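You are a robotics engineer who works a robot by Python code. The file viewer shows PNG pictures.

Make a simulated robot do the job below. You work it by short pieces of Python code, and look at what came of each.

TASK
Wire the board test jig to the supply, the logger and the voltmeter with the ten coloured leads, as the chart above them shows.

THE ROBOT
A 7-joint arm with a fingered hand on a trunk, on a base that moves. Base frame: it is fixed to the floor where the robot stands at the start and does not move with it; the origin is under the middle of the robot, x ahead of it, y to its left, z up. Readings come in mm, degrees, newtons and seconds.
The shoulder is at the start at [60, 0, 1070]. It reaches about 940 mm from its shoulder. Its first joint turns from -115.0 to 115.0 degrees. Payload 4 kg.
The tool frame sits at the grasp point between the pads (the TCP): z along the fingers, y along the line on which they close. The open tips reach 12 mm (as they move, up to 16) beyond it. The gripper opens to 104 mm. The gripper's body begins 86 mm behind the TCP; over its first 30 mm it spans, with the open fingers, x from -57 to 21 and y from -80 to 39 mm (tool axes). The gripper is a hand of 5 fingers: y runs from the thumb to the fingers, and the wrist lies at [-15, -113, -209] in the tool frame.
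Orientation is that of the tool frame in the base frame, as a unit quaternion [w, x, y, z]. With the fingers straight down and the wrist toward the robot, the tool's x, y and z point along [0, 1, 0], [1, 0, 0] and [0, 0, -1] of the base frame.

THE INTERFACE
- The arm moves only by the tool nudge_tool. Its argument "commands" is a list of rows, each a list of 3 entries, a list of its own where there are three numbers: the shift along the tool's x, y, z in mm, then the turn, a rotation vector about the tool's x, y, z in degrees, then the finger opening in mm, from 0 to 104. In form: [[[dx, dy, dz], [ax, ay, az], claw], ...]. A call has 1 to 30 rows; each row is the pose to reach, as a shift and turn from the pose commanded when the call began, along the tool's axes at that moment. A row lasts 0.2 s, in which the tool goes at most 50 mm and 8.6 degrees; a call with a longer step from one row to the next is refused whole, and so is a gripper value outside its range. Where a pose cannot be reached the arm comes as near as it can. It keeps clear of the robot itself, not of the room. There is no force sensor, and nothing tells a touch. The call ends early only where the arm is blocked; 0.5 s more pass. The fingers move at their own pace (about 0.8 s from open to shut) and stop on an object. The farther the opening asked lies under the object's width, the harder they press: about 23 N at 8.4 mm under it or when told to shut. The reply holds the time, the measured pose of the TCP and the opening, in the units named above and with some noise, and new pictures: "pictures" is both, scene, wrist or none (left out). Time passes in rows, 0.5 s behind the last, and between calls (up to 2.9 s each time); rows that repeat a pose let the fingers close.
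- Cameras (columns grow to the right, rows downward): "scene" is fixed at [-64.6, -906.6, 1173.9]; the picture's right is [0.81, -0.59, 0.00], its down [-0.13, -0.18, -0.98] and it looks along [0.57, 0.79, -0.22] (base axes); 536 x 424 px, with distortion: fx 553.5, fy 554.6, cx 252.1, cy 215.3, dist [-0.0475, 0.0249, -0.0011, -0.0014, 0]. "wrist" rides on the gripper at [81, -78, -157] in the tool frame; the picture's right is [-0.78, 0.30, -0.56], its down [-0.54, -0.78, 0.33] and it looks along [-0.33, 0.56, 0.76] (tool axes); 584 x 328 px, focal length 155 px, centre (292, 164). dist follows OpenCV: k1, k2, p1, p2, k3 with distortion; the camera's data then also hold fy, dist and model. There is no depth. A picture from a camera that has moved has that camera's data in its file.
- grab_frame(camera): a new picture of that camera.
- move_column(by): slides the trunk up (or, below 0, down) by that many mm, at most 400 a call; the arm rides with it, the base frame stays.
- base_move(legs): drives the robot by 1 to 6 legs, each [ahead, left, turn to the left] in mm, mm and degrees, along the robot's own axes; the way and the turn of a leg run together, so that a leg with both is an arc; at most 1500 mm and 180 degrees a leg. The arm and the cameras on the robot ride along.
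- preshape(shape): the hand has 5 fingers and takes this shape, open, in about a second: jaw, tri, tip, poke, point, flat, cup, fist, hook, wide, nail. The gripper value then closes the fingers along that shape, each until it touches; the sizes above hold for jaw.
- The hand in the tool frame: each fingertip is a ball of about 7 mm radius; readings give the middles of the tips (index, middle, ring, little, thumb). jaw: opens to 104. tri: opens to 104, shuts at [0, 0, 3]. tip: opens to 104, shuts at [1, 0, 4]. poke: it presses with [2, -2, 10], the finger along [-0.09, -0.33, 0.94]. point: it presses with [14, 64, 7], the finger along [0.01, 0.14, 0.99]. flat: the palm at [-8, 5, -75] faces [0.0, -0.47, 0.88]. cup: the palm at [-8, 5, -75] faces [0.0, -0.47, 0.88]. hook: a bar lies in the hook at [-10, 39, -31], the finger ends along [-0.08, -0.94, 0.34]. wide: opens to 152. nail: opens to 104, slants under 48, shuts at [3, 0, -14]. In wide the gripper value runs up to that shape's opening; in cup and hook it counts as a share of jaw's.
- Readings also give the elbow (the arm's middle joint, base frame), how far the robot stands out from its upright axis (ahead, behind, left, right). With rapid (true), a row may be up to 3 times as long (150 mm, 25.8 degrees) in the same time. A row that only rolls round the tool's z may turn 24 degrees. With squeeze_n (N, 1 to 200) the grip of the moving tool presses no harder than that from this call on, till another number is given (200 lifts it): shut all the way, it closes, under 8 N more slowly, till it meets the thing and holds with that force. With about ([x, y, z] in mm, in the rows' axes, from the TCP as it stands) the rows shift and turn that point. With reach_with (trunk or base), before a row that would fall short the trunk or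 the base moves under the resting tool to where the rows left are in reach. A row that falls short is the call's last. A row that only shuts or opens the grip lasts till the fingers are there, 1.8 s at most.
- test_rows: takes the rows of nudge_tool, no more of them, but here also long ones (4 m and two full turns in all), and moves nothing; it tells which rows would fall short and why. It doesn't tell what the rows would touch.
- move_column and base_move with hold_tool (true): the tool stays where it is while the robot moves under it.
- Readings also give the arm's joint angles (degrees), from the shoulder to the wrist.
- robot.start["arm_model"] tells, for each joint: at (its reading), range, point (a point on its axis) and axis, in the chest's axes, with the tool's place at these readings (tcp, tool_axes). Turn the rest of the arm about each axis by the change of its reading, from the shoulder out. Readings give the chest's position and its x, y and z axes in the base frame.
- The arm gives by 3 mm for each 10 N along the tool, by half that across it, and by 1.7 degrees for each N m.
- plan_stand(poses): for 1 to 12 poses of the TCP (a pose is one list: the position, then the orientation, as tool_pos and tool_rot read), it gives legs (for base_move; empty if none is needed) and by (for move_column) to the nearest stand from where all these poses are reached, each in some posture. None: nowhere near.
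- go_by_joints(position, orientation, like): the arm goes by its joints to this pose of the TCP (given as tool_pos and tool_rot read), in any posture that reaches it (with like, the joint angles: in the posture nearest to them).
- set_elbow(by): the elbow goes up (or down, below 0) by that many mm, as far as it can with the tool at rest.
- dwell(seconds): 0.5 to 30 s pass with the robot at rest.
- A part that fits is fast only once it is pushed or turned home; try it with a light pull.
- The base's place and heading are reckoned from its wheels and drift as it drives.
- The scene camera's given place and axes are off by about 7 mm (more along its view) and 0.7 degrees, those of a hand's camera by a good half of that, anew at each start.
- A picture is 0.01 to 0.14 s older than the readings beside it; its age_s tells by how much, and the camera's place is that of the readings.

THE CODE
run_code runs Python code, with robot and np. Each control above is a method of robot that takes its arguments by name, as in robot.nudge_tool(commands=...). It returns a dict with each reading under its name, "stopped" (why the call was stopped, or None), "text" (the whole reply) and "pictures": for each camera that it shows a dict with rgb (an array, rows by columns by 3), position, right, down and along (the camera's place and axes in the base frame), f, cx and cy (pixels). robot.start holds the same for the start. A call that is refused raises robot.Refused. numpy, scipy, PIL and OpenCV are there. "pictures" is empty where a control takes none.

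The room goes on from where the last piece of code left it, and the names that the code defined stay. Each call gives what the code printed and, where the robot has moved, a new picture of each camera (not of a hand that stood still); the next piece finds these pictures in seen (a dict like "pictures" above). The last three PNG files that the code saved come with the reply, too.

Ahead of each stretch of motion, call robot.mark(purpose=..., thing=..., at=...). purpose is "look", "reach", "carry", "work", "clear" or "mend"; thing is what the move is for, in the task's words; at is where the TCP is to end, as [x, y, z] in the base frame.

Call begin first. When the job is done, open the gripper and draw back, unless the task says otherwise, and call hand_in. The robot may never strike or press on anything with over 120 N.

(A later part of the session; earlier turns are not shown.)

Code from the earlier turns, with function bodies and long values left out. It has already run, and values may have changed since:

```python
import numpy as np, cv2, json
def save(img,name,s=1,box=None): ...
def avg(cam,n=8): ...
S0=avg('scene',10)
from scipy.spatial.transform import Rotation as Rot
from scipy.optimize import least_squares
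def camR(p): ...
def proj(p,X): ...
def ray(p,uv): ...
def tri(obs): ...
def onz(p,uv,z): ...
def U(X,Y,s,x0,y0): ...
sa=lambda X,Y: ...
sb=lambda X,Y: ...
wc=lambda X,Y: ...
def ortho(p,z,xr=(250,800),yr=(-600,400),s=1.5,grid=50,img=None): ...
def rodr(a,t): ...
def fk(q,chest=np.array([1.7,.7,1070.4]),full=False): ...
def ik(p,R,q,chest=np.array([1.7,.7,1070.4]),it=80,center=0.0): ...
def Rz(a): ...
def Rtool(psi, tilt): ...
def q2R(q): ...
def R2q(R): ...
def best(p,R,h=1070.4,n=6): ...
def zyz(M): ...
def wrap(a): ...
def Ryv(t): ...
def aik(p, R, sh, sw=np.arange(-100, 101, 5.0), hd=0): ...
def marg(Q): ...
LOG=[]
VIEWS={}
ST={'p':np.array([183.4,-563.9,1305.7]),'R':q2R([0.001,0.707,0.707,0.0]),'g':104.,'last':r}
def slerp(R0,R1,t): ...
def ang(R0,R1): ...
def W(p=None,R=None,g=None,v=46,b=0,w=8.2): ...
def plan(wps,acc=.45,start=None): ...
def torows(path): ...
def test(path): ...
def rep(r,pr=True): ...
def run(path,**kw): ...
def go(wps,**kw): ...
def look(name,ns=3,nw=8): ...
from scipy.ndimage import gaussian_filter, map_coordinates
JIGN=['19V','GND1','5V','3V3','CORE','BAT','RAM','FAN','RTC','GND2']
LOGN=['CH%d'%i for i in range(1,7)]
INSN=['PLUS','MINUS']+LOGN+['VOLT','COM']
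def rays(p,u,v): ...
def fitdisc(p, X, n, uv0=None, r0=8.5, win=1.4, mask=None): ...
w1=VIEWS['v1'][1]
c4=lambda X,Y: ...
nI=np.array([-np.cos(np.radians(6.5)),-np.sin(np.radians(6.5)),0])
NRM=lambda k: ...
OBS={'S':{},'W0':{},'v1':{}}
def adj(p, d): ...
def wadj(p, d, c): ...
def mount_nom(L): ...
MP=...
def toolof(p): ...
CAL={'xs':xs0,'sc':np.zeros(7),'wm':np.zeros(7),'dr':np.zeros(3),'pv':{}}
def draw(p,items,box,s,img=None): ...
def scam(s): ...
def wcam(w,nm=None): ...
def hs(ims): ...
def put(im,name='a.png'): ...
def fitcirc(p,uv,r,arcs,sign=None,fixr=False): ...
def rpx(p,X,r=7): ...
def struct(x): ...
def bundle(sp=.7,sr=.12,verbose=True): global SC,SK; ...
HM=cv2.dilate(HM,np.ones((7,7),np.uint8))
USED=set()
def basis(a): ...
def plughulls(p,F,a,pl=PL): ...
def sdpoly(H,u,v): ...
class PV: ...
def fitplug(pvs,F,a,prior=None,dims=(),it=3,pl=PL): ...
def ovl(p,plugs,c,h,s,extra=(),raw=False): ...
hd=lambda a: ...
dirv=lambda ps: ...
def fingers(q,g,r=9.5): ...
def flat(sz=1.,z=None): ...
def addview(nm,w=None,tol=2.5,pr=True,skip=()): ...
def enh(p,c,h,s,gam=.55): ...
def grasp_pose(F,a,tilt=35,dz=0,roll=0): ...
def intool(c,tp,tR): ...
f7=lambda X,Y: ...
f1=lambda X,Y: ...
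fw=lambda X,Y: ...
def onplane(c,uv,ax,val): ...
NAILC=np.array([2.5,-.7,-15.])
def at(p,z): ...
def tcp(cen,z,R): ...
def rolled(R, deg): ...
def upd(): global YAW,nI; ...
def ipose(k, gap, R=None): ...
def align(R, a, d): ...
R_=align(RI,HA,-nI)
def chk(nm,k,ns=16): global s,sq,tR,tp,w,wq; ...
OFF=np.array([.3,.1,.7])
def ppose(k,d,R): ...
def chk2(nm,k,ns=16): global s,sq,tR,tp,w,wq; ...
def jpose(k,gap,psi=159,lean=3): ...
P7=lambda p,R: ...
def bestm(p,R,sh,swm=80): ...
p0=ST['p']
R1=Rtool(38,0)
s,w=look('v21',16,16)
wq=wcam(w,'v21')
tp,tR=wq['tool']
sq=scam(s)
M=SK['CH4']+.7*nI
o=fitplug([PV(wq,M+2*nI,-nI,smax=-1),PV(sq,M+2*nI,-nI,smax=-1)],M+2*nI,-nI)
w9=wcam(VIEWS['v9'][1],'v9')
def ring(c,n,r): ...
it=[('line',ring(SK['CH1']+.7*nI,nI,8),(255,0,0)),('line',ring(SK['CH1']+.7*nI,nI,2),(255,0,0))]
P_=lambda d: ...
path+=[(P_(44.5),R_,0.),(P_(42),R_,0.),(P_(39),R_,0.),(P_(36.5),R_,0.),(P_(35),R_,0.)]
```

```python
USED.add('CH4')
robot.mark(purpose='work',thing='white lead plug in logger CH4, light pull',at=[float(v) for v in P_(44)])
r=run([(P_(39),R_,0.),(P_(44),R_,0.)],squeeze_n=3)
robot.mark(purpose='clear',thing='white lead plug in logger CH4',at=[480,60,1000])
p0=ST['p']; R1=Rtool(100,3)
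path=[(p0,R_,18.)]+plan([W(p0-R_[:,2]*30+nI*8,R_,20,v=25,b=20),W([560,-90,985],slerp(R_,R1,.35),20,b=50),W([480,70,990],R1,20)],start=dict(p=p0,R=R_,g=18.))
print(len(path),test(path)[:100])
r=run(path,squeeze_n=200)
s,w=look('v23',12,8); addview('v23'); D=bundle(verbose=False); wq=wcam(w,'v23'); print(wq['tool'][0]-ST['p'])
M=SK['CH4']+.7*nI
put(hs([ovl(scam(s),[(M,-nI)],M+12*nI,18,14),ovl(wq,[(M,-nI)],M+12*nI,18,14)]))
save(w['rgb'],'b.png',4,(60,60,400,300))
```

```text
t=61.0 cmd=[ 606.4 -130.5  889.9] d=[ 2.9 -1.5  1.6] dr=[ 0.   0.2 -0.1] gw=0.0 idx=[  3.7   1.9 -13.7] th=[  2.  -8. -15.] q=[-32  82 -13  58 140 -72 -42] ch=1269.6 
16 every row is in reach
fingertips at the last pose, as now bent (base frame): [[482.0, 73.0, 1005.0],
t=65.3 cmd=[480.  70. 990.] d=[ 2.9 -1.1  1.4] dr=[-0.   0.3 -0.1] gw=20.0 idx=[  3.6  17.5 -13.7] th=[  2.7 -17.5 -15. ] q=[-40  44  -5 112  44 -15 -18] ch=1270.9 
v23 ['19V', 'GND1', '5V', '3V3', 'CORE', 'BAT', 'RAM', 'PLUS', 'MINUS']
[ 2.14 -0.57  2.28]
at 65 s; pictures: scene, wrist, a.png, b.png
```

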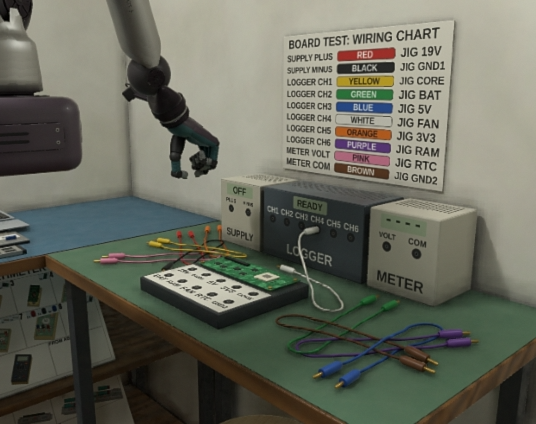

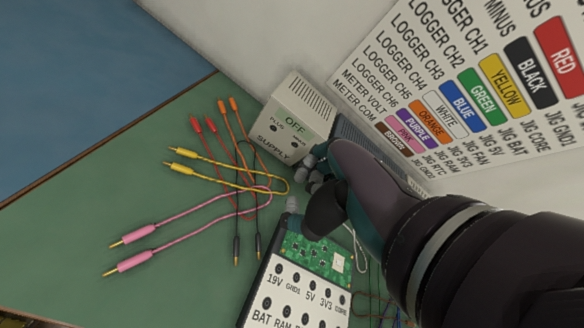

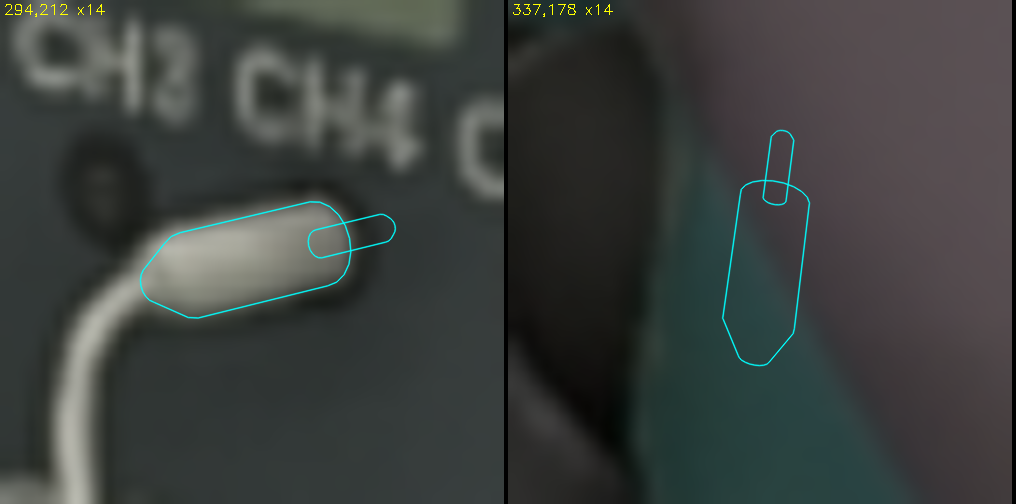

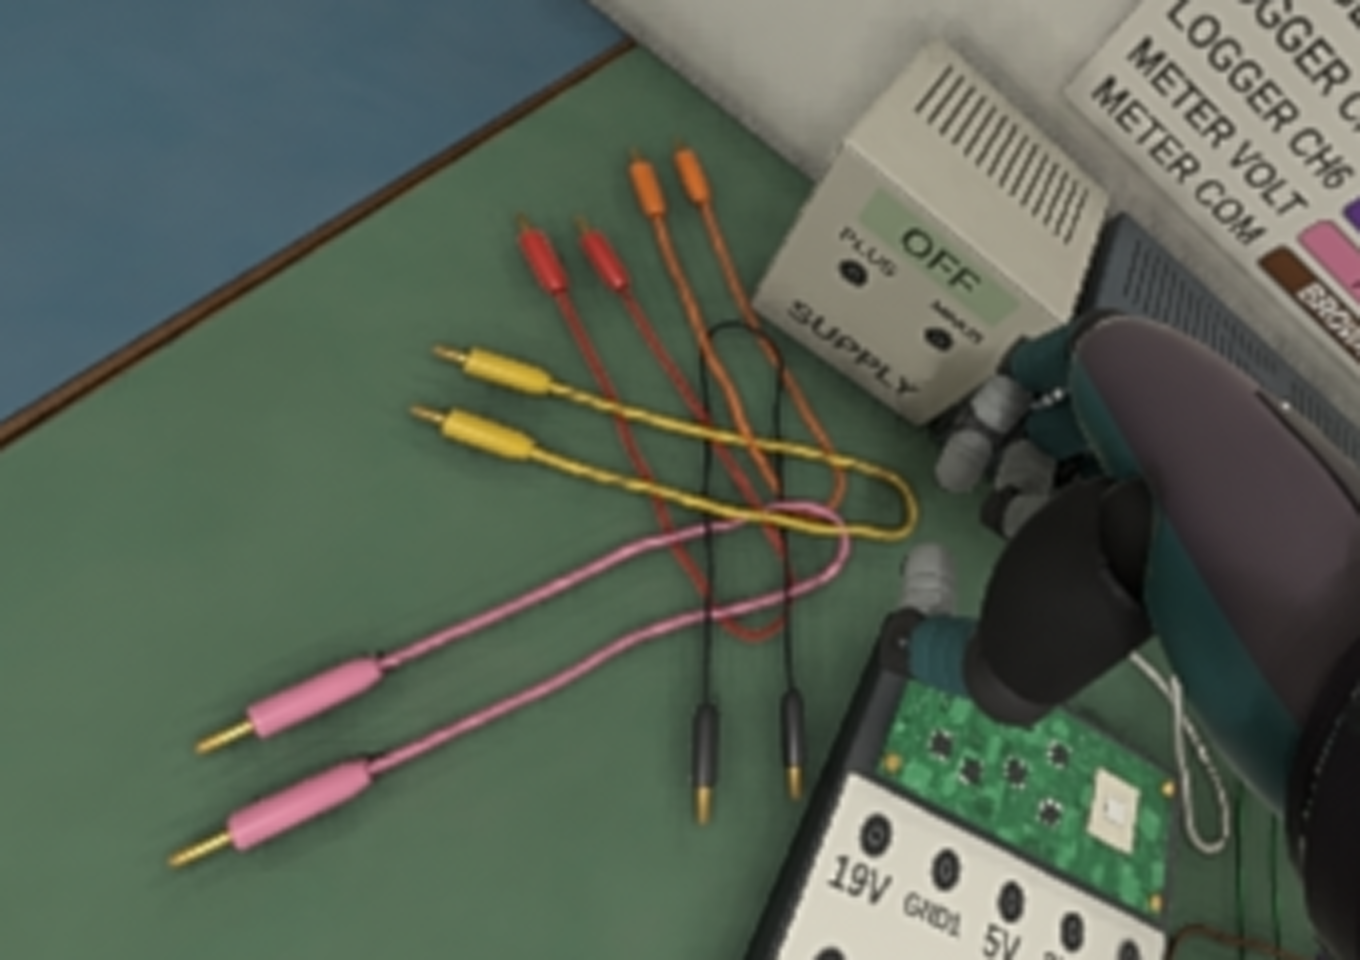

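```python
D=bundle(verbose=False); upd(); print(CAL['xs'],CAL['sc'],CAL['wm'],np.std([v for k,v in CAL['pv'].items()],0))
print('MP',np.mean([VIEWS[k][1]['log']['R'].T@(VIEWS[k][1]['position']-VIEWS[k][1]['log']['p']) for k in VIEWS],0),MP, np.std([VIEWS[k][1]['log']['R'].T@(VIEWS[k][1]['position']-VIEWS[k][1]['log']['p']) for k in VIEWS],0))
print('true-read',np.mean([wcam(VIEWS[k][1],k)['tool'][1].T@(wcam(VIEWS[k][1],k)['tool'][0]-VIEWS[k][1]['log']['p']) for k in VIEWS],0),np.std([wcam(VIEWS[k][1],k)['tool'][0]-VIEWS[k][1]['log']['p'] for k in VIEWS],0))
robot.mark(purpose='reach',thing='yellow lead plug',at=[470,215,830])
r=robot.base_move(legs=[[0,100,0]]); print(r['tool_pos'],r['tool_rot'],r['robot x, y, heading'],r['stopped'])
r=robot.move_column(by=-70); print(r['text'])
s,w=look('v24',6,12)
q=wcam(w); print(toolof(w))
for k in JIGN+INSN:
    uv=proj(q,SK[k])[0]
    if 8<uv[0]<576 and 8<uv[1]<320 and not HM[int(uv[1]),int(uv[0])]:
        f=fitdisc(q,SK[k],NRM(k)); print(k,None if f is None else (f[0]-uv,np.round(f[1:],2)))
```

```text
[ 428.42 -121.62  846.05    5.8    43.     52.    651.41  -99.    905.03    5.8 ] [ 0.18  0.9   3.7  -0.13 -0.44  0.    0.15] [-0.51 -1.56 -7.2   0.26  0.34  0.32 -0.33] [0.66 0.52 0.78 0.05 0.04 0.05]
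MP [  81.37  -78.32 -156.25] [  80.94  -78.16 -155.97] [0.94 0.9  0.91]
true-read [ 0.48 -0.01 -0.27] [0.9  0.53 0.59]
[482.5, 170.5, 990.8] [-0.022, 0.643, 0.766, 0.015] [-0.3, -98.0, -0.5] None
clock: 68.3
tool_pos: [483.4, 169.7, 922.5]
tool_rot: [-0.022, 0.643, 0.766, 0.015]
grip_width: 20.0
shape: nail
fingertips: [[3.6, 17.5, -13.7], [-9.6, -4.1, -47.4], [-25.5, -6.3, -54.2], [-36.7, -8.5, -62.0], [2.7, -17.5, -15.0]]
joint angles: [-39.8, 44.1, -4.8, 112.1, 44.8, -14.7, -18.6]
elbow: [249.7, 54.4, 1450.1]
trunk travel left (down, up): [-780.0, 210.0]
robot x, y, heading: [-0.3, -97.7, -0.5]
stands out: [539.0, 276.0, 298.0, 276.0]
chest position: [3.5, -98.2, 1199.5]
chest axes: [[1.0, -0.0028, -0.0012], [0.0028, 1.0, -0.0016], [0.0012, 0.0016, 1.0]]
(array([484.02, 172.53, 923.76]), array([[-0.17,  0.99, -0.01],
       [ 0.98,  0.17,  0.05],
       [ 0.05, -0.  , -1.  ]]))
19V (array([-0.36, -1.59]), array([   8.38,    0.04, -146.15]))
GND1 None
at 68 s; pictures: scene, wrist
```

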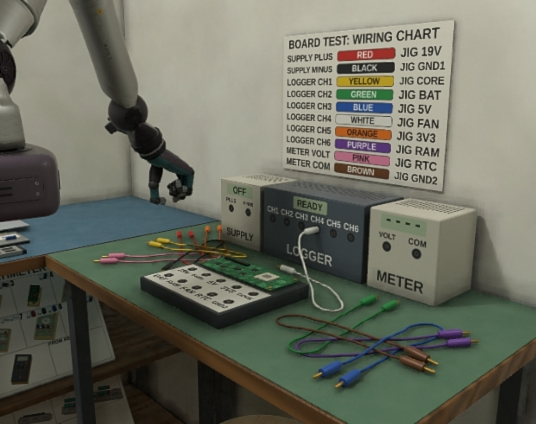

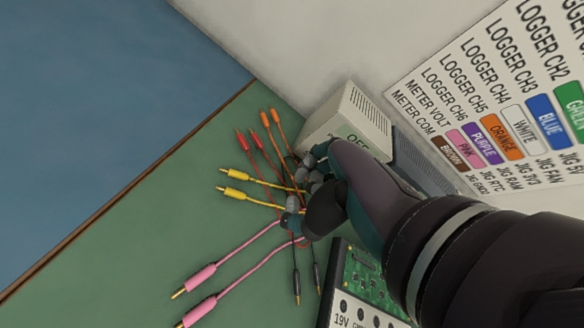

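```python
DR={'x':np.zeros(3)}; NV={}
def drift(p,d=None):
    d=DR['x'] if d is None else d; return wadj(p,np.r_[d[:2],0,0,0,d[2]],np.array([0,-100.,0]))
def sockobs(q,tol=3,skip=()):
    o={}
    for k,X in SK.items():
        if k in USED or k in skip: continue
        d=X-q['position']; dep=d@camR(q)[:,2]
        if dep<50 or -(d@NRM(k))/np.linalg.norm(d)<.2: continue
        uv=proj(q,X)[0]
        if not(8<uv[0]<576 and 8<uv[1]<320) or HM[int(uv[1]),int(uv[0])]: continue
        f=fitdisc(q,X,NRM(k))
        if f is not None and np.linalg.norm(f[0]-uv)<tol and 7.8<f[1]<9.8 and f[2]<(.16 if k in LOGN else .08) and f[3]<-18: o[k]=f[0]
    return o
def solve_new(names):
    def res(x):
        out=[x[:3]/[4,4,.3]] if len(names)>1 or len(NV)==1 else [(x[:3]-DR['x'])/[.15,.15,.02]]
        for i,n in enumerate(names):
            v=NV[n]; pv=x[3+6*i:9+6*i]; q=drift(wadj(v['w'],pv,v['tp']),x[:3]); out+=[pv/[.65,.65,.65,.08,.08,.08],(v['tp']+pv[:3]-v['read'])/.75]
            if v['o']: out.append((proj(adj(q,CAL['wm']),np.array([SK[k] for k in v['o']]))-np.array(list(v['o'].values()))).ravel()/.08)
        return np.concatenate(out)
    s_=least_squares(res,np.r_[DR['x'],np.concatenate([NV[n]['pv'] for n in names])],loss='soft_l1',f_scale=2)
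    if len(names)>1 or len(NV)==1: DR['x']=s_.x[:3]
    for i,n in enumerate(names): NV[n]['pv']=s_.x[3+6*i:9+6*i]
def ncam(n):
    v=NV[n]; q=drift(wadj(v['w'],v['pv'],v['tp'])); t=toolof(q); q=adj(q,CAL['wm']); q['tool']=t; return q
def see(n,ns=8,nw=10,skip=(),new=True):
    global sq,wq,tp,tR,OFF
    s,w=look(n,ns,nw) if new else VIEWS[n]; L=LOG[-1]
    NV[n]=dict(w=w,tp=toolof(w)[0],read=L['p']+L['R']@[.4,0,-.3],pv=np.zeros(6)); NV[n]['o']=sockobs(adj(drift(w),CAL['wm']),skip=skip)
    good=[k for k in NV if len(NV[k]['o'])>=3]
    solve_new(sorted(set(good[-14:]+[n])) if n in good and len(good)<=14 else [n])
    wq=ncam(n); sq=scam(s); tp,tR=wq['tool']; OFF=tp-ST['p']
    print(n,'OFF',OFF,'dR',np.degrees(Rot.from_matrix(tR@ST['R'].T).as_rotvec()),'nsock',len(NV[n]['o']),'drift',DR['x'])
ST['p']=ST['p']+[0,101,-70]; ST['R']=Rz(.06)@ST['R']; rep(r)
see('v24',new=False)
ZP=826.3; ZT=820.3
w23=wcam(VIEWS['v23'][1],'v23'); w1q=wcam(w1,'v1'); c23=lambda X,Y:U(X,Y,4,60,60)
ini={'Y1':((447,420),(530,450)),'Y2':((468,360),(548,385)),'R1':((527,232),(558,290)),'R2':((588,232),(622,288)),'O1':((640,163),(655,213)),'O2':((683,150),(700,200)),
'P1':((235,835),(368,770)),'P2':((253,722),(380,668)),'K1':((703,790),(706,705)),'K2':((794,768),(791,692))}
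PLG={}
for k,(f_,r_) in ini.items():
    F=onz(w23,c23(*f_),ZP); a=F-onz(w23,c23(*r_),ZP); a/=np.linalg.norm(a)
    o=fitplug([PV(w23,F,a)],F,a,flat(.3),it=2); PLG[k]=o[:2]; print(k,o[0],round(hd(o[1]),1),o[4])
put(cv2.resize((255*(w23['rgbf'][130:230,195:300]/255)**.7).astype(np.uint8),None,fx=10,fy=10,interpolation=cv2.INTER_LANCZOS4))
put(ovl(wq,[PLG[k] for k in ('Y1','Y2','R1','R2','O1','O2')],PLG['Y2'][0]+[30,0,0],60,7),'b.png')
```

```text
t=68.3 cmd=[480. 171. 920.] d=[ 3.4 -1.3  2.5] dr=[-0.   0.3 -0.1] gw=20.0 idx=[  3.6  17.5 -13.7] th=[  2.7 -17.5 -15. ] q=[-40  44  -5 112  45 -15 -19] ch=1199.5 
v24 OFF [ 2.51 -0.33  3.37] dR [ 0.1   0.22 -0.32] nsock 1 drift [-1.29 -0.68 -0.02]
Y1 [464.11 235.73 826.35] 107.3 [7.6]
Y2 [491.67 252.12 826.34] 112.4 [7.8]
R1 [562.58 285.38 826.31] 64.4 [4.9]
R2 [585.61 268.07 826.29] 68.9 [5.0]
O1 [646.38 285.88 826.3 ] 56.2 [4.3]
O2 [677.   277.3  826.31] 57.9 [4.2]
P1 [320.38 173.49 826.36] 148.2 [8.0]
P2 [346.21 195.55 826.37] 152.6 [7.2]
K1 [401.19  43.94 826.29] -143.6 [9.0]
K2 [428.31  10.62 826.3 ] -142.5 [10.4]
at 68 s; pictures: a.png, b.png
```

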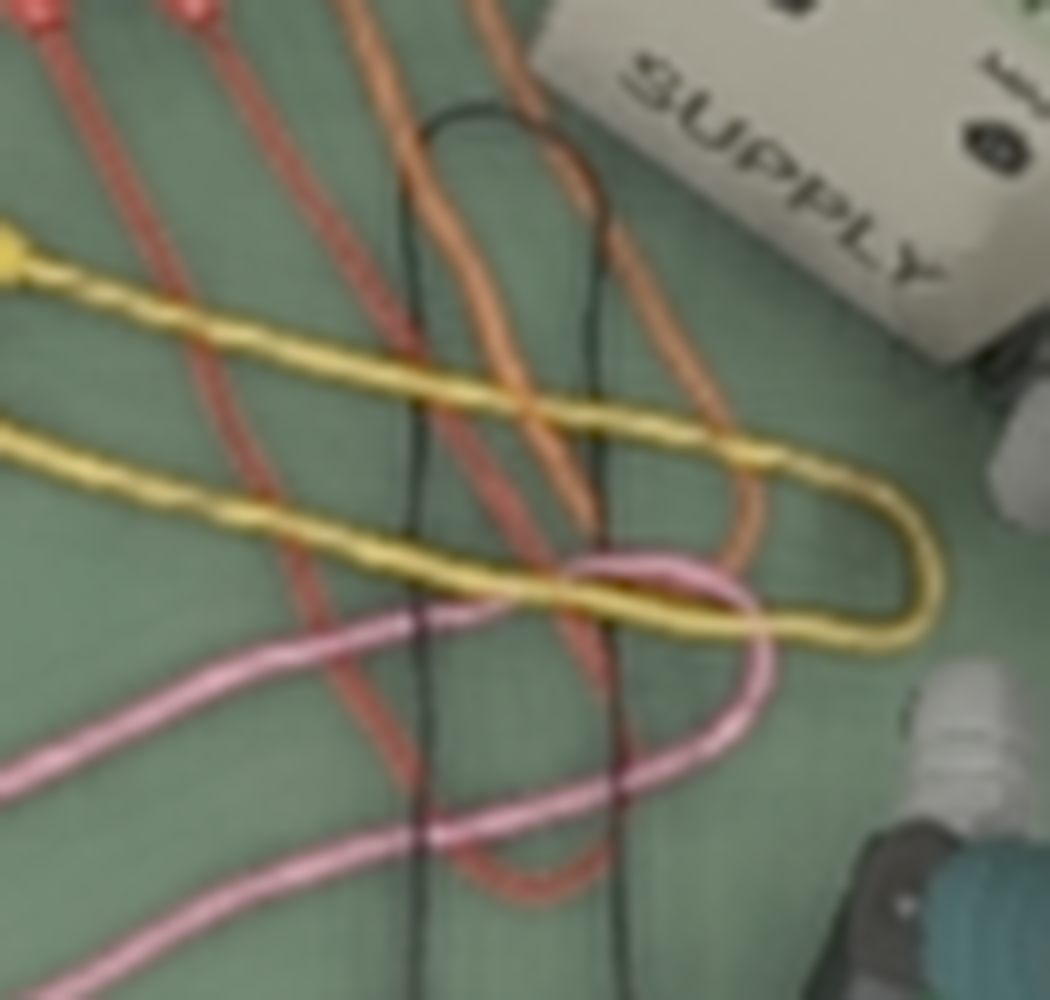

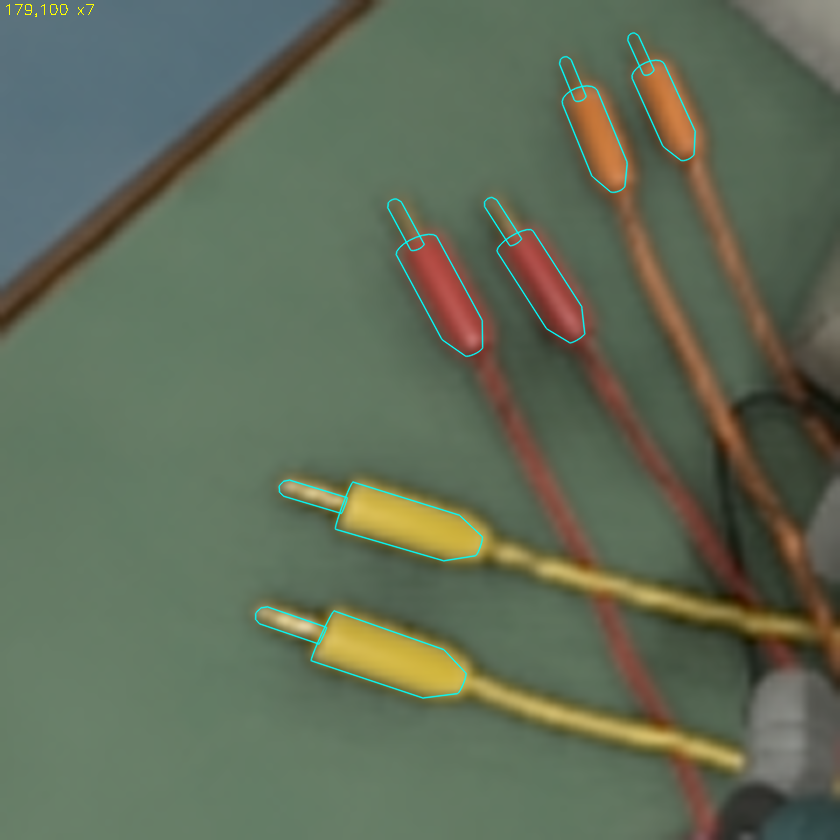

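```python
def edgefit(p,ys):
    out=[]
    for y in ys:
        xs=np.arange(-25,26,.5)+287-.0985*(y+96.5); uv=proj(p,np.c_[xs,np.full(len(xs),y),np.full(len(xs),ZT)])
        if uv.min()<2 or uv[:,0].max()>p['rgb'].shape[1]-2 or uv[:,1].max()>p['rgb'].shape[0]-2: continue
        gr=map_coordinates(p['rgbf'][...,1]-p['rgbf'][...,0],[uv[:,1]-.5,uv[:,0]-.5],order=1); th=(gr[-12:].mean()+gr.min())/2
        i=np.where(gr<th)[0].max(); out.append((y,xs[i]-(287-.0985*(y+96.5))))
    return out
SC=adj(S0,CAL['sc'])
print(edgefit(SC,range(-500,201,100))); print(edgefit(w1q,range(-400,101,100)))
def spheres(g):
    o=max(0,(g-8)/2)
    L=[(3.5,11+o,-14.5,7.5),(4,19+o,-18,7.5),(5,27+o,-21,8),(7,37+o*.9,-28,8),(9,47+o*.8,-36,9),(11,36,-51,9),(13,24,-66,11),
       (3,-13-o,-15.5,8.5),(2,-21-o,-14.5,8.5),(1,-30-o,-13.5,10),(1,-34-o*.8,-31,10),(2,-38-o*.5,-48,11),(4,-40,-66,13),(6,-42,-85,15),
       (-11,5,-26,8),(-11,18,-26,8),(-12,31,-26,9),(-28,5,-36,8),(-30,30,-34,9),(-42,3,-44,8),(-49,24,-44,9),(-9,-4,-46,7),(-8,28,-66,10),(-28,28,-72,10),(-48,24,-80,10),
       (5,0,-88,16),(-15,0,-90,18),(-40,0,-95,17),(0,-30,-115,20),(-35,-30,-115,20),(-15,-71,-153,36),(-15,-92,-181,40),(-15,-113,-209,48),(84,-83,-164,17),(50,-80,-165,10)]
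    return np.array(L,float)
def toJ(X): return (X-SK['5V'])@Rz(YAW)     # bench frame: x toward the instruments, y left, origin at the 5V socket
sI=toJ(SK['CH3']+21*dirv(YAW-90)); ZJ=SK['5V'][2]
BOX={'bench':((-139,-460,ZT-ZJ-35),(350,450,ZT-ZJ)),'jig':((-92,-116,ZT-ZJ),(104,116,0)),'board':((22,-105,0),(100,105,8)),'instr':((sI[0],sI[1]-285,ZT-ZJ),(350,sI[1]+287,965-ZJ)),'wall':((345,-900,-900),(400,900,900))}
def clearance(path,own=(),show=True,lim=8):
    worst={}
    for i,(p,R,g) in enumerate(path):
        S_=spheres(g); C=toJ(p+OFF+S_[:,:3]@R.T)
        D_={n:np.linalg.norm(np.maximum(np.maximum(np.array(lo)-C,C-np.array(hi)),0),axis=1)-S_[:,3] for n,(lo,hi) in BOX.items()}
        for k in USED:
            if k in own: continue
            A=toJ(SK[k]); d=toJ(SK[k]+NRM(k))-A; t=np.clip((C-A)@d,0,29); D_[k]=np.linalg.norm(C-A-t[:,None]*d,axis=1)-S_[:,3]-6
        for n,d in D_.items():
            j=np.argmin(d)
            if n not in worst or d[j]<worst[n][0]: worst[n]=(round(float(d[j]),1),i,tuple(int(v) for v in S_[j,:3]))
    bad={k:v for k,v in worst.items() if v[0]<lim}
    if show: print(len(path),'rows; near:',bad)
    return worst
print(sI,toJ(np.array([517,-.5,ZJ])),toJ(np.array([543.2,-226.1,ZJ])),toJ(np.array([325.4,-17.9,ZJ])),toJ(np.array([287,-96.5,ZJ])))
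GS=20.
def pickpath(F,a,back=0,tilt=2,g=19,side=0,via=(),v=46):
    ps=hd(a); R=Rtool(ps,tilt); a=dirv(ps); c=F-GS*a+side*dirv(ps-90); z0=F[2]-6
    T=lambda cen,h:at(cen,z0+h)-R@NAILC-OFF
    cb=c-back*a
    w=list(via)+[W(T(cb,30),R,g,b=10,v=v)]
    if back: w+=[W(T(cb,11.8),R,g,v=10,b=2),W(T(c,11.4),R,g,v=8,b=1)]
    else: w+=[W(T(c,13),R,g,v=10,b=1)]
    w+=[W(T(c,8.8),R,g,v=3)]
    return plan(w)
path=pickpath(*PLG['Y1'],back=16); clearance(path); print(test(path)[:60])
```

```text
[(-500, np.float64(0.0)), (-400, np.float64(-1.0)), (-300, np.float64(-1.0)), (-200, np.float64(-1.0)), (-100, np.float64(-1.0)), (0, np.float64(-1.0)), (100, np.float64(-1.5)), (200, np.float64(-1.5))]
[]
[224.13  -0.02  58.98] [100.36 111.55   0.  ] [ 103.64 -115.54    0.  ] [-92.01 113.6    0.  ] [-138.16   39.29    0.  ]
8 rows; near: {'bench': (-2.7, 7, (1, -35, -13))}
every row is in reach
fingertips at the last pose, as now be
at 68 s; pictures: scene, wrist
```

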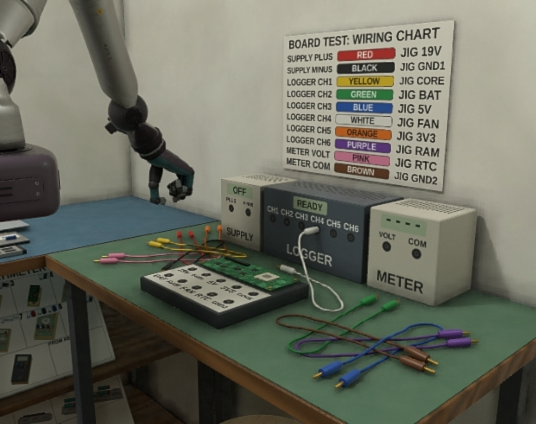

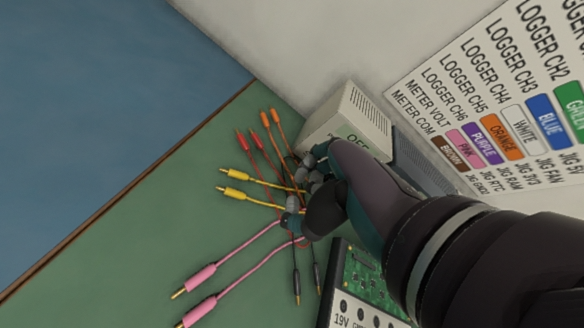

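```python
def pickpath(F,a,back=0,tilt=2,g=19,side=0,via=(),v=46,dps=0,h0=30):
    ps=hd(a); R=Rtool(ps+dps,tilt); a=dirv(ps); c=F-GS*a+side*dirv(ps-90); z0=F[2]-6
    T=lambda cen,h:at(cen,z0+h)-R@NAILC-OFF
    cb=c-back*a
    w=list(via)+[W(T(cb,h0),R,g,b=10,v=v)]
    if back: w+=[W(T(cb,11.8),R,g,v=10,b=2),W(T(c,11.2),R,g,v=8,b=1)]
    else: w+=[W(T(c,13),R,g,v=10,b=1)]
    w+=[W(T(c,8.3),R,g,v=3)]
    return plan(w)
path=pickpath(*PLG['Y1'],back=16)
robot.mark(purpose='reach',thing='yellow lead plug',at=[float(v) for v in path[-1][0]])
r=run(path); see('y1',4,8); print('tips above bench',(tp+tR@NAILC)[2]-ZT)
F,a=PLG['Y1']; put(hs([ovl(wq,[PLG['Y1'],PLG['Y2']],F-10*a,32,9),ovl(sq,[],F-10*a,32,9)]))
```

```text
t=70.3 cmd=[468.8 215.3 810.2] d=[ 3.  -1.   3.1] dr=[ 0.1  0.4 -0.3] gw=20.0 idx=[  3.6  17.5 -13.7] th=[  2.7 -17.5 -15. ] q=[-37  63   4 102  34 -25 -15] ch=1199.7 
y1 OFF [ 1.64 -0.97  3.23] dR [ 0.08  0.34 -0.27] nsock 2 drift [-1.29 -0.68 -0.02]
tips above bench 8.223070897622506
at 70 s; pictures: scene, wrist, a.png
```

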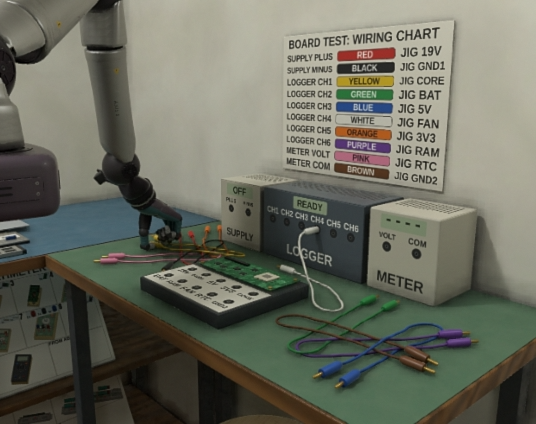

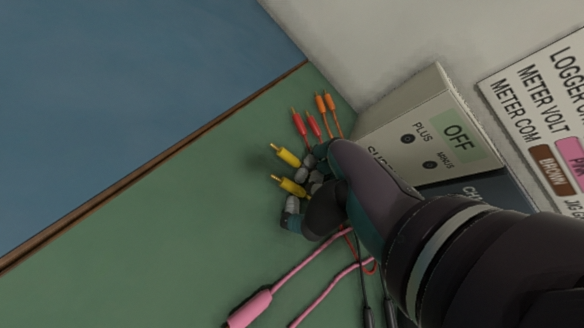

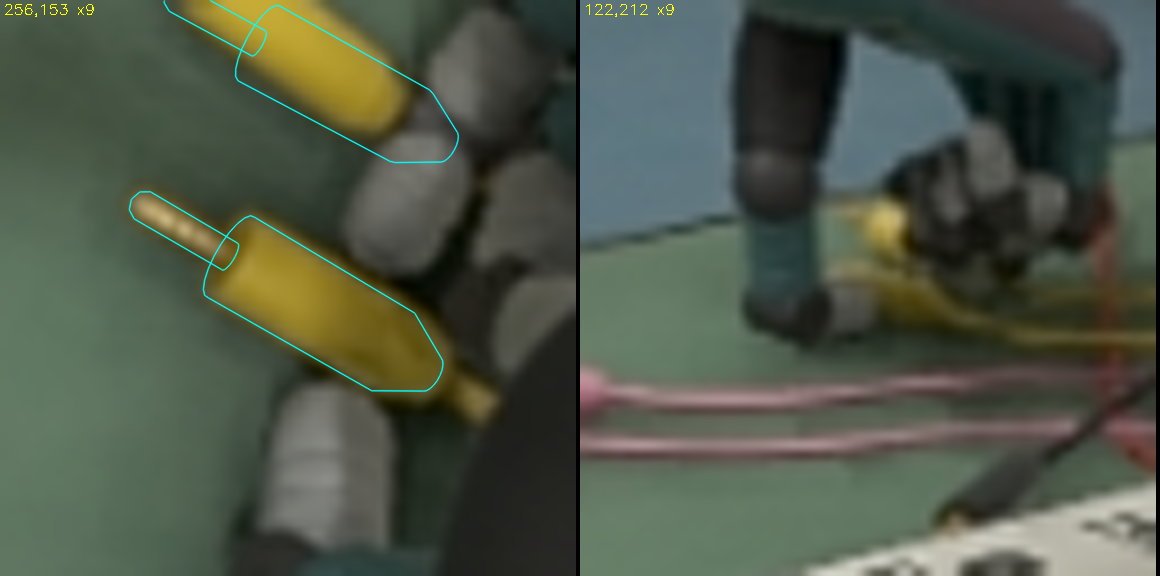

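```python
p=ST['p']+[0,0,-1.5]
r=run([(p,ST['R'],19.),(p,ST['R'],0.),(p,ST['R'],0.)],squeeze_n=5)
robot.mark(purpose='carry',thing='yellow lead plug to jig CORE',at=[float(v) for v in jpose('CORE',2)[0]])
r=go([W(ST['p']+[0,0,30],None,0,v=9)])
see('y2',6,10)
HF=np.array([23.5,-1,-9.]); HA=np.array([1.,0,0]); F=tp+tR@HF; a=tR@HA
put(hs([ovl(wq,[(F,a)],F-10*a,32,9),ovl(sq,[(F,a)],F-10*a,32,9)]))
```

```text
t=71.9 cmd=[468.8 215.3 808.7] d=[ 4.1 -1.3  3.8] dr=[ 0.2  0.1 -0.4] gw=9.6 idx=[  3.1  11.8 -14.3] th=[  2.3 -11.9 -15.7] q=[-37  63   4 102  34 -25 -15] ch=1199.7 
t=73.2 cmd=[468.8 215.3 838.7] d=[ 1.9 -1.8  1. ] dr=[ 0.2  0.4 -0.4] gw=8.3 idx=[  4.4   9.8 -14.7] th=[  2.4 -12.9 -15.8] q=[-38  58   2 104  37 -22 -16] ch=1199.6 
y2 OFF [ 2.27 -1.13  1.79] dR [ 0.05  0.32 -0.24] nsock 2 drift [-1.29 -0.68 -0.02]
at 73 s; pictures: scene, wrist, a.png
```

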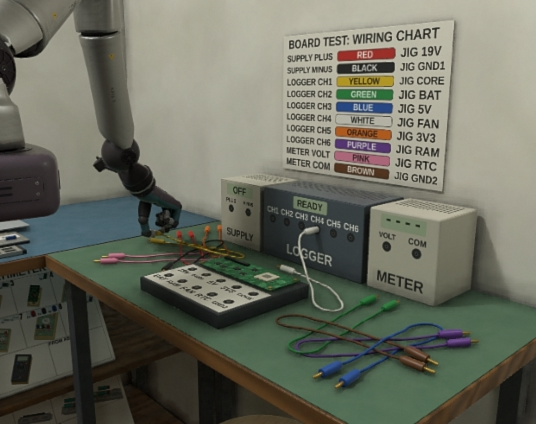

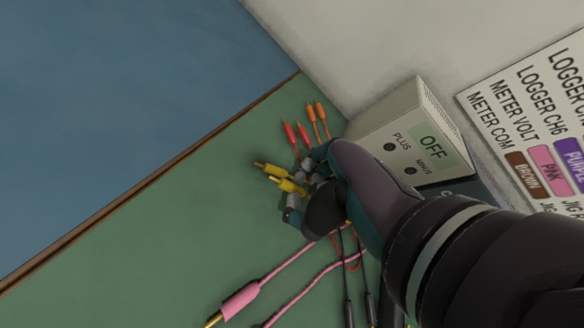

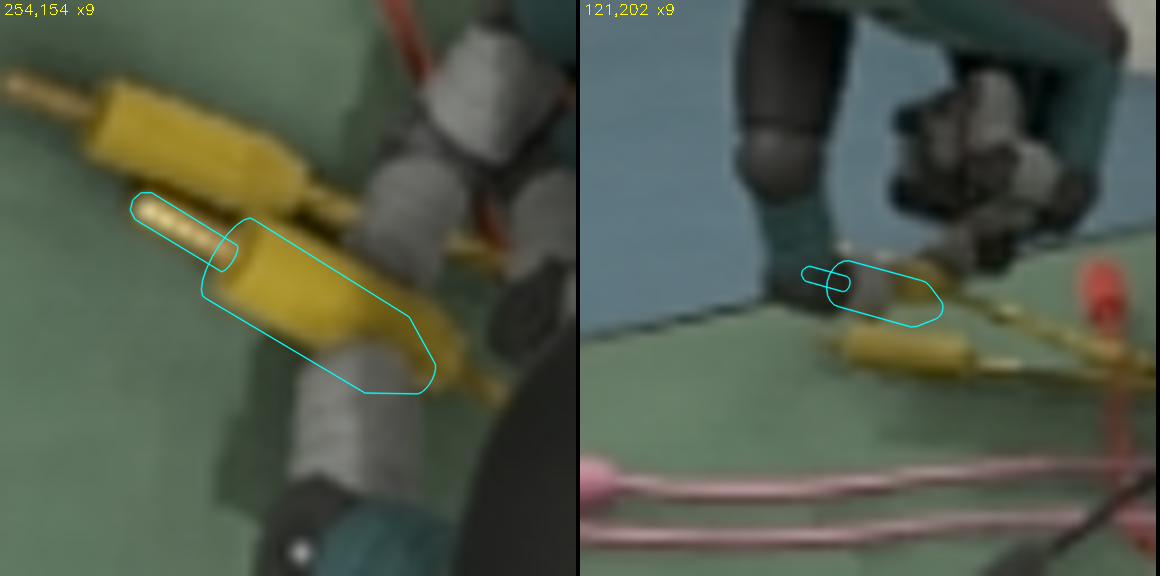

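```python
for n in ('v24','y1','y2'):
    v=NV[n]; q=ncam(n); print(n,v['pv'],{k:(proj(q,SK[k])[0]-uv).round(2) for k,uv in v['o'].items()})
def handov(tp,tR,g,idx=(0,2,4,7,9,32)):
    S_=spheres(g); return [('ball',tp+tR@S_[i,:3],S_[i,3],(255,0,0)) for i in idx]
s23=scam(VIEWS['v23'][0])
put(hs([ovl(sq,[PLG['R1'],PLG['P1'],PLG['P2']],tp+[0,0,60],(45,70),6,handov(tp,tR,8)),ovl(s23,[],w23['tool'][0]+[0,0,100],(50,70),6,handov(*w23['tool'],20))]))
put(enh(sq,F-10*a,24,20,.8),'b.png')
```

```text
v24 [-0.31 -1.01 -0.39 -0.    0.   -0.  ] {'19V': array([0., 0.])}
y1 [-0.04  0.02  0.41 -0.02 -0.01 -0.  ] {'PLUS': array([-0.04, -0.07]), 'MINUS': array([0.  , 0.02])}
y2 [-0.46  0.56  0.01 -0.03 -0.01  0.04] {'PLUS': array([-0.1 , -0.14]), 'MINUS': array([-0.04, -0.04])}
at 73 s; pictures: a.png, b.png
```

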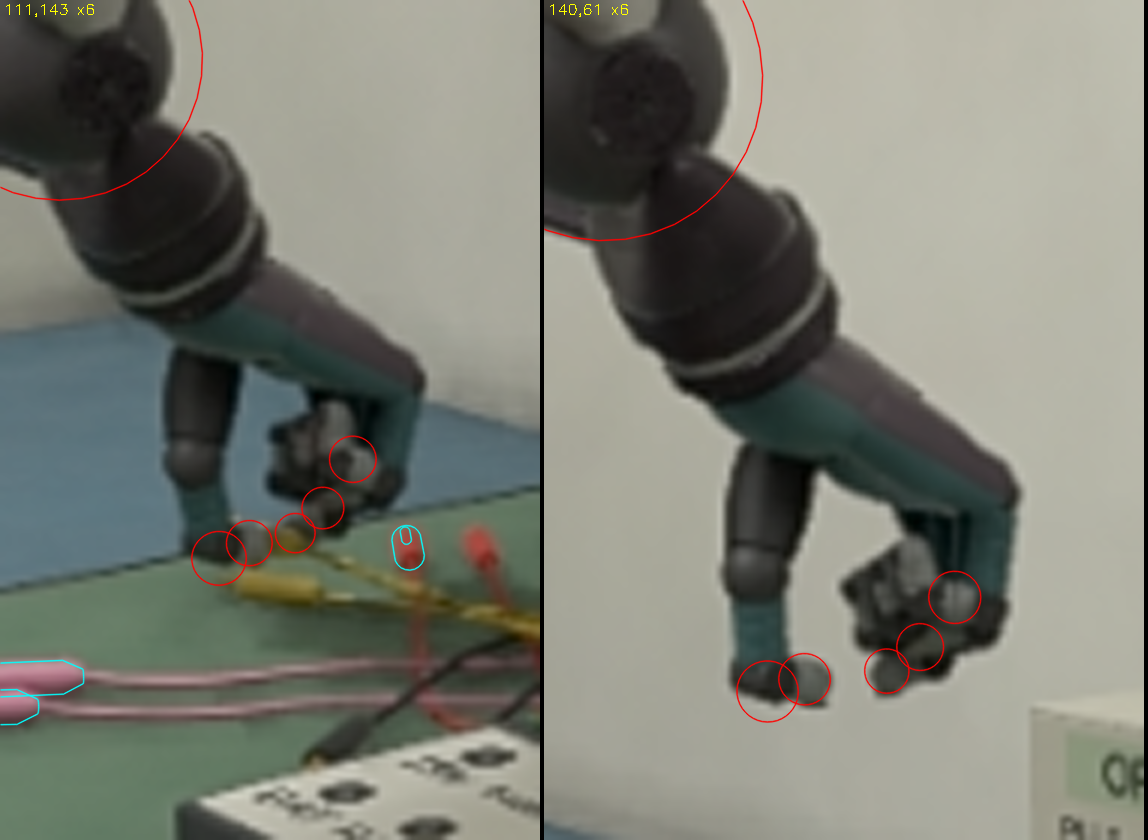

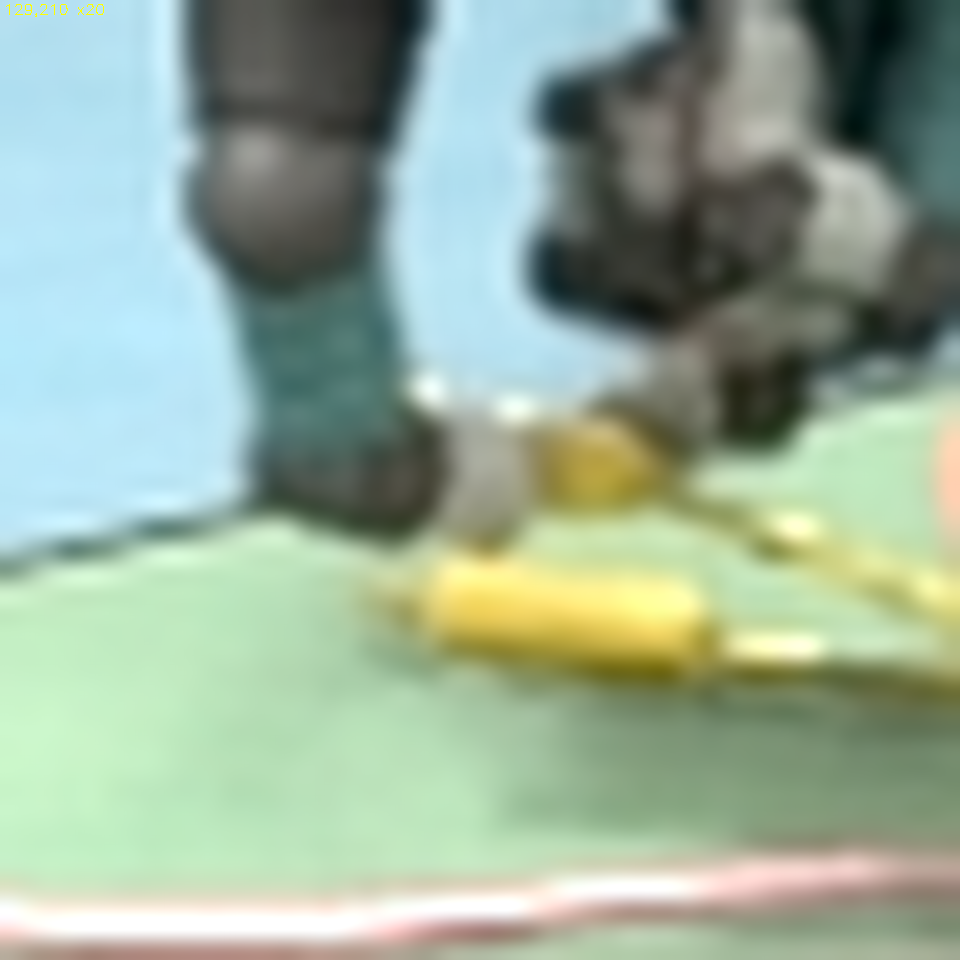

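```python
OFF=np.array([2.2,-1.1,1.7])
HF=np.array([22.,-1,-10.]); HA=np.array([1.,0,0])
def RJ(psi=160,lean=0): return Rtool(psi,-90+lean)
Rj=RJ(160); ph=ipose('CORE',42,Rj)-OFF
path=plan([W(ST['p']+[0,-25,60],slerp(ST['R'],Rj,.06),0,v=30,b=40),W([455,-40,960],slerp(ST['R'],Rj,.55),0,v=40,b=80),W(ph,Rj,0,v=40)])
clearance(path,lim=25); print(test(path+plan([W(ipose('CORE',-10,Rj)-OFF,Rj,0)],start=dict(p=ph,R=Rj,g=0)))[:400])
```

```text
16 rows; near: {'bench': (24.3, 15, (84, -83, -164))}
every row is in reach
fingertips at the last pose, as now bent (base frame): [[436.0, -195.0, 869.0], [391.0, -193.0, 883.0], [384.0, -192.0, 899.0], [379.0, -191.0, 910.0], [426.0, -216.0, 870.0]]
at 73 s; pictures: scene, wrist
```

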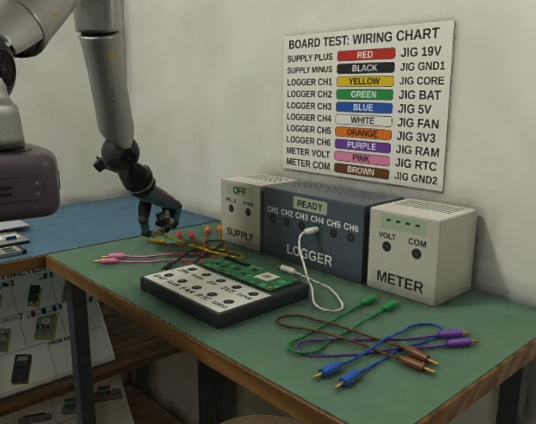

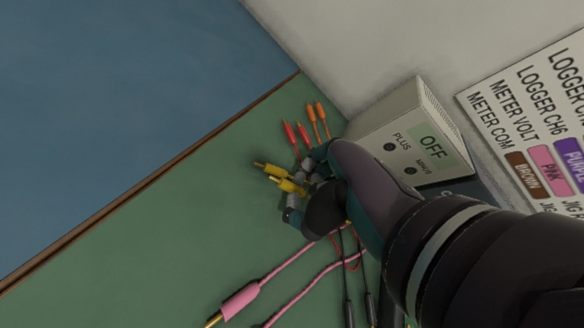

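```python
def ok(path):
    t=test(path)
    if not t.startswith('every row is in reach'): print(t); raise RuntimeError('reach')
r=run(path); see('y3',10,10)
F=tp+tR@HF; a=tR@HA
put(hs([ovl(wq,[(F,a)],F-5*a,30,10),ovl(sq,[(F,a)],F-5*a,30,10)]))
```

```text
t=79.9 cmd=[ 444.6 -208.6  924.1] d=[ 0.8 -1.1  1.5] dr=[ 0.2  0.5 -0.3] gw=8.3 idx=[  4.4   9.8 -14.7] th=[  2.7 -13.  -15.2] q=[  56   81    8  124  -70  -90 -115] ch=1202.4 
y3 OFF [ 1.03 -1.28  1.25] dR [ 0.28  0.45 -0.26] nsock 8 drift [-1.29 -0.68 -0.02]
at 80 s; pictures: scene, wrist, a.png
```

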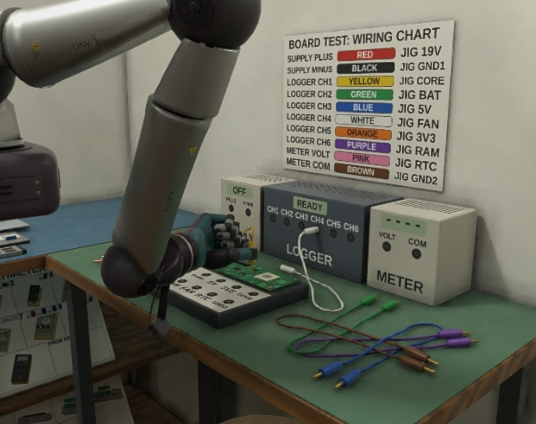

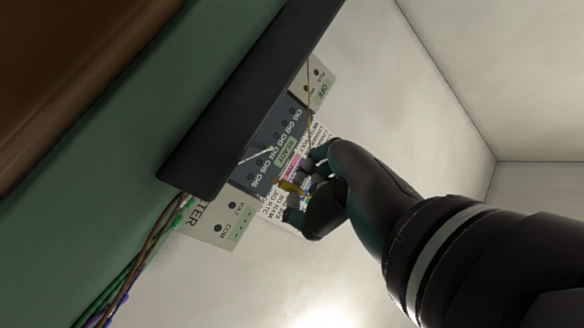

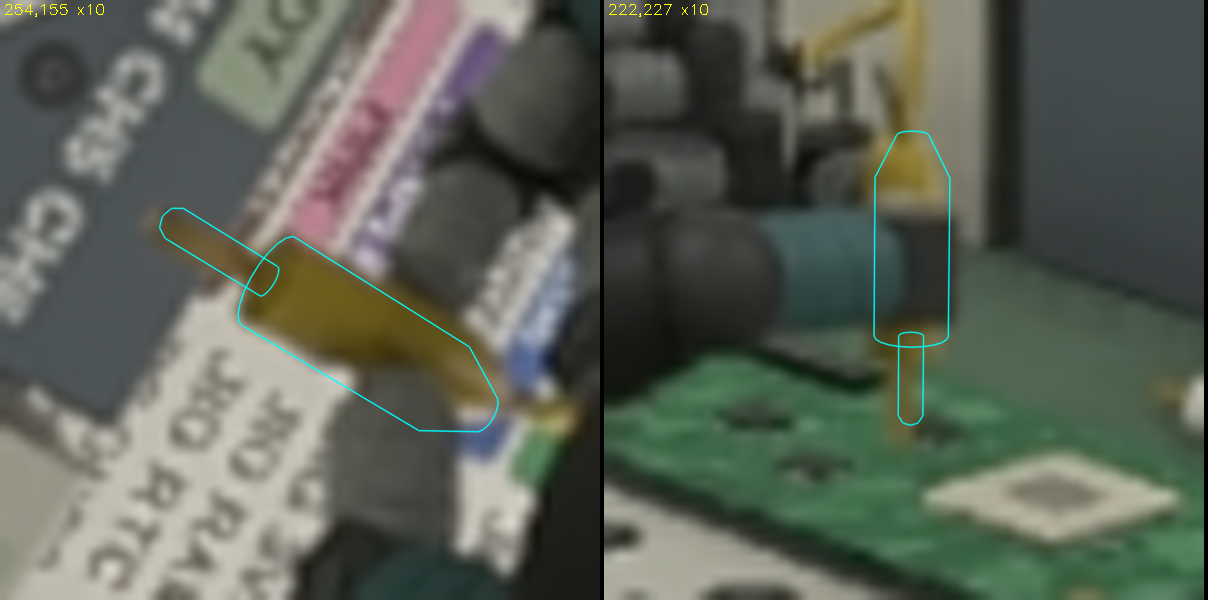

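```python
def occl(q,F,g=8):
    S_=spheres(g); C=tp+S_[:,:3]@tR.T; d=np.linalg.norm(C-q['position'],axis=1); d0=np.linalg.norm(tp+tR@NAILC-q['position'])
    return [(c,r_+1) for c,r_,dd in zip(C,S_[:,3],d) if dd<d0+(3 if q.get('dist') is not None else 12) and r_<16]
def inhand(F=None,a=None,use='ws',show=True,it=3,sm=-30):
    global HF,HA
    F=tp+tR@HF if F is None else F; a=tR@HA if a is None else a
    def prior(F_,a_):
        f=tR.T@(F_-tp); b=tR.T@a_; c=f-b*(f[0]-3.5)/b[0]
        return np.array([(c[1]+1)/1.,(c[2]+10.5)/2.5,b[1]/.06,b[2]/.06])
    pv=([PV(wq,F,a,occl(wq,F),smin=sm)] if 'w' in use else [])+([PV(sq,F,a,occl(sq,F),smin=-33)] if 's' in use else [])
    o=fitplug(pv,F,a,prior,it=it); HF=tR.T@(o[0]-tp); HA=tR.T@o[1]
    print('HF',HF,'HA',HA.round(3),'tip',HF+15*HA,'sd',o[3],o[4])
    if show: put(hs([ovl(wq,[o[:2]],o[0]-5*o[1],26,11),ovl(sq,[o[:2]],o[0]-5*o[1],26,11)]))
    return o[:2]
T,e=tri([(wq,U(143,213,10,254,155)),(sq,U(897-604,447,10,222,227))]); print(tR.T@(T-tp),e)
B,e=tri([(wq,U(505,395,10,254,155)),(sq,U(903-604,140,10,222,227))]); print(tR.T@(B-tp),e)
a=(T-B)/np.linalg.norm(T-B); inhand(T-15*a,a)
```

```text
[ 39.99  -3.28 -12.76] [array([ 0.16, -0.01]), array([0.06, 0.1 ])]
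[-11.23   0.78 -11.98] [array([-0.91,  0.12]), array([-0.5, -0.5])]
HF [ 23.04  -1.75 -11.82] HA [ 1.   -0.07  0.03] tip [ 38.    -2.75 -11.38] sd [0.53 0.16 0.26 0.28 0.53] [11.0, 9.8]
at 80 s; pictures: a.png
```

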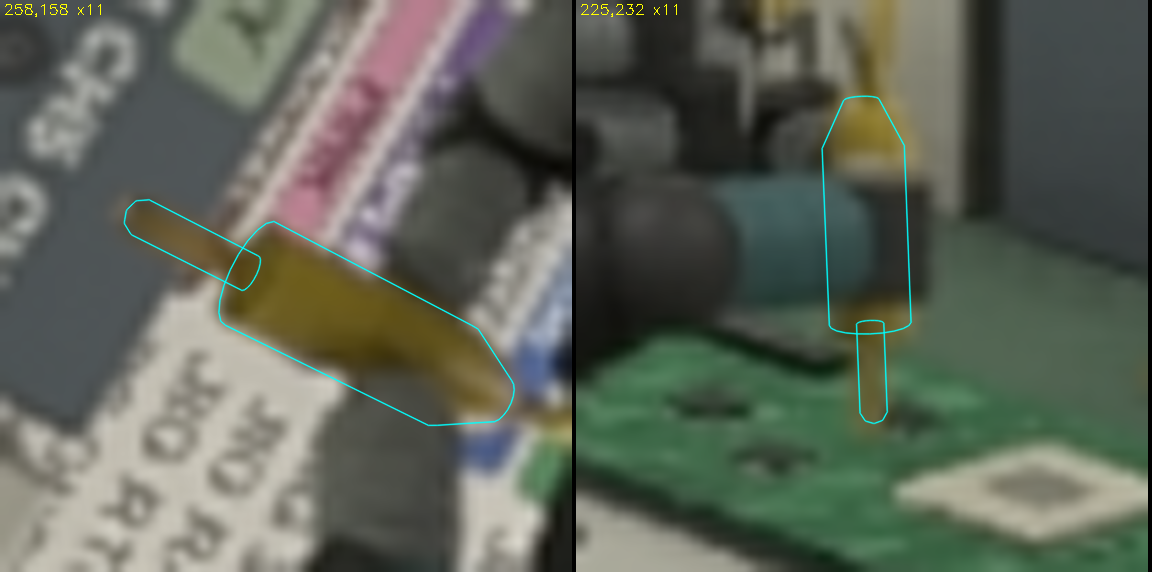

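```python
HA=np.array([1,-.072,-.003]); HA/=np.linalg.norm(HA); HF=np.array([39.2,-3.05,-12.2])-15*HA
UP=np.array([0,0,1.])
R_=align(ST['R'],HA,-UP)
path=plan([W(ipose('CORE',2,R_)-OFF,R_,0,v=14)]); clearance(path,lim=25)
r=run(path); see('y4',16,6)
def atsock(k,h=18,s=20,wrist=False):
    F=tp+tR@HF; a=tR@HA; M=SK[k]+.7*NRM(k); print('tip-mouth',Rz(YAW).T@(F+15*a-M))
    c=SK[k]+10*NRM(k); put(hs([enh(sq,c,h,s,.8),ovl(sq,[(F,a)],c,h,s,[('pt',[SK[k]],(255,0,0))])]))
atsock('CORE',15,18)
```

```text
4 rows; near: {'bench': (13.8, 3, (84, -83, -164)), 'jig': (17.8, 3, (6, -42, -85))}
t=81.3 cmd=[ 447.5 -209.8  886.9] d=[1.8 0.  1.6] dr=[ 0.2  0.3 -0.3] gw=8.1 idx=[  2.6  10.3 -13.4] th=[  1.7 -12.1 -15.4] q=[  56   88    8  116  -72  -92 -112] ch=1202.4 
y4 OFF [-0.36 -0.29  0.69] dR [ 0.26  0.42 -0.29] nsock 0 drift [-1.29 -0.68 -0.02]
tip-mouth [-1.52  1.39  1.54]
at 81 s; pictures: scene, wrist, a.png
```

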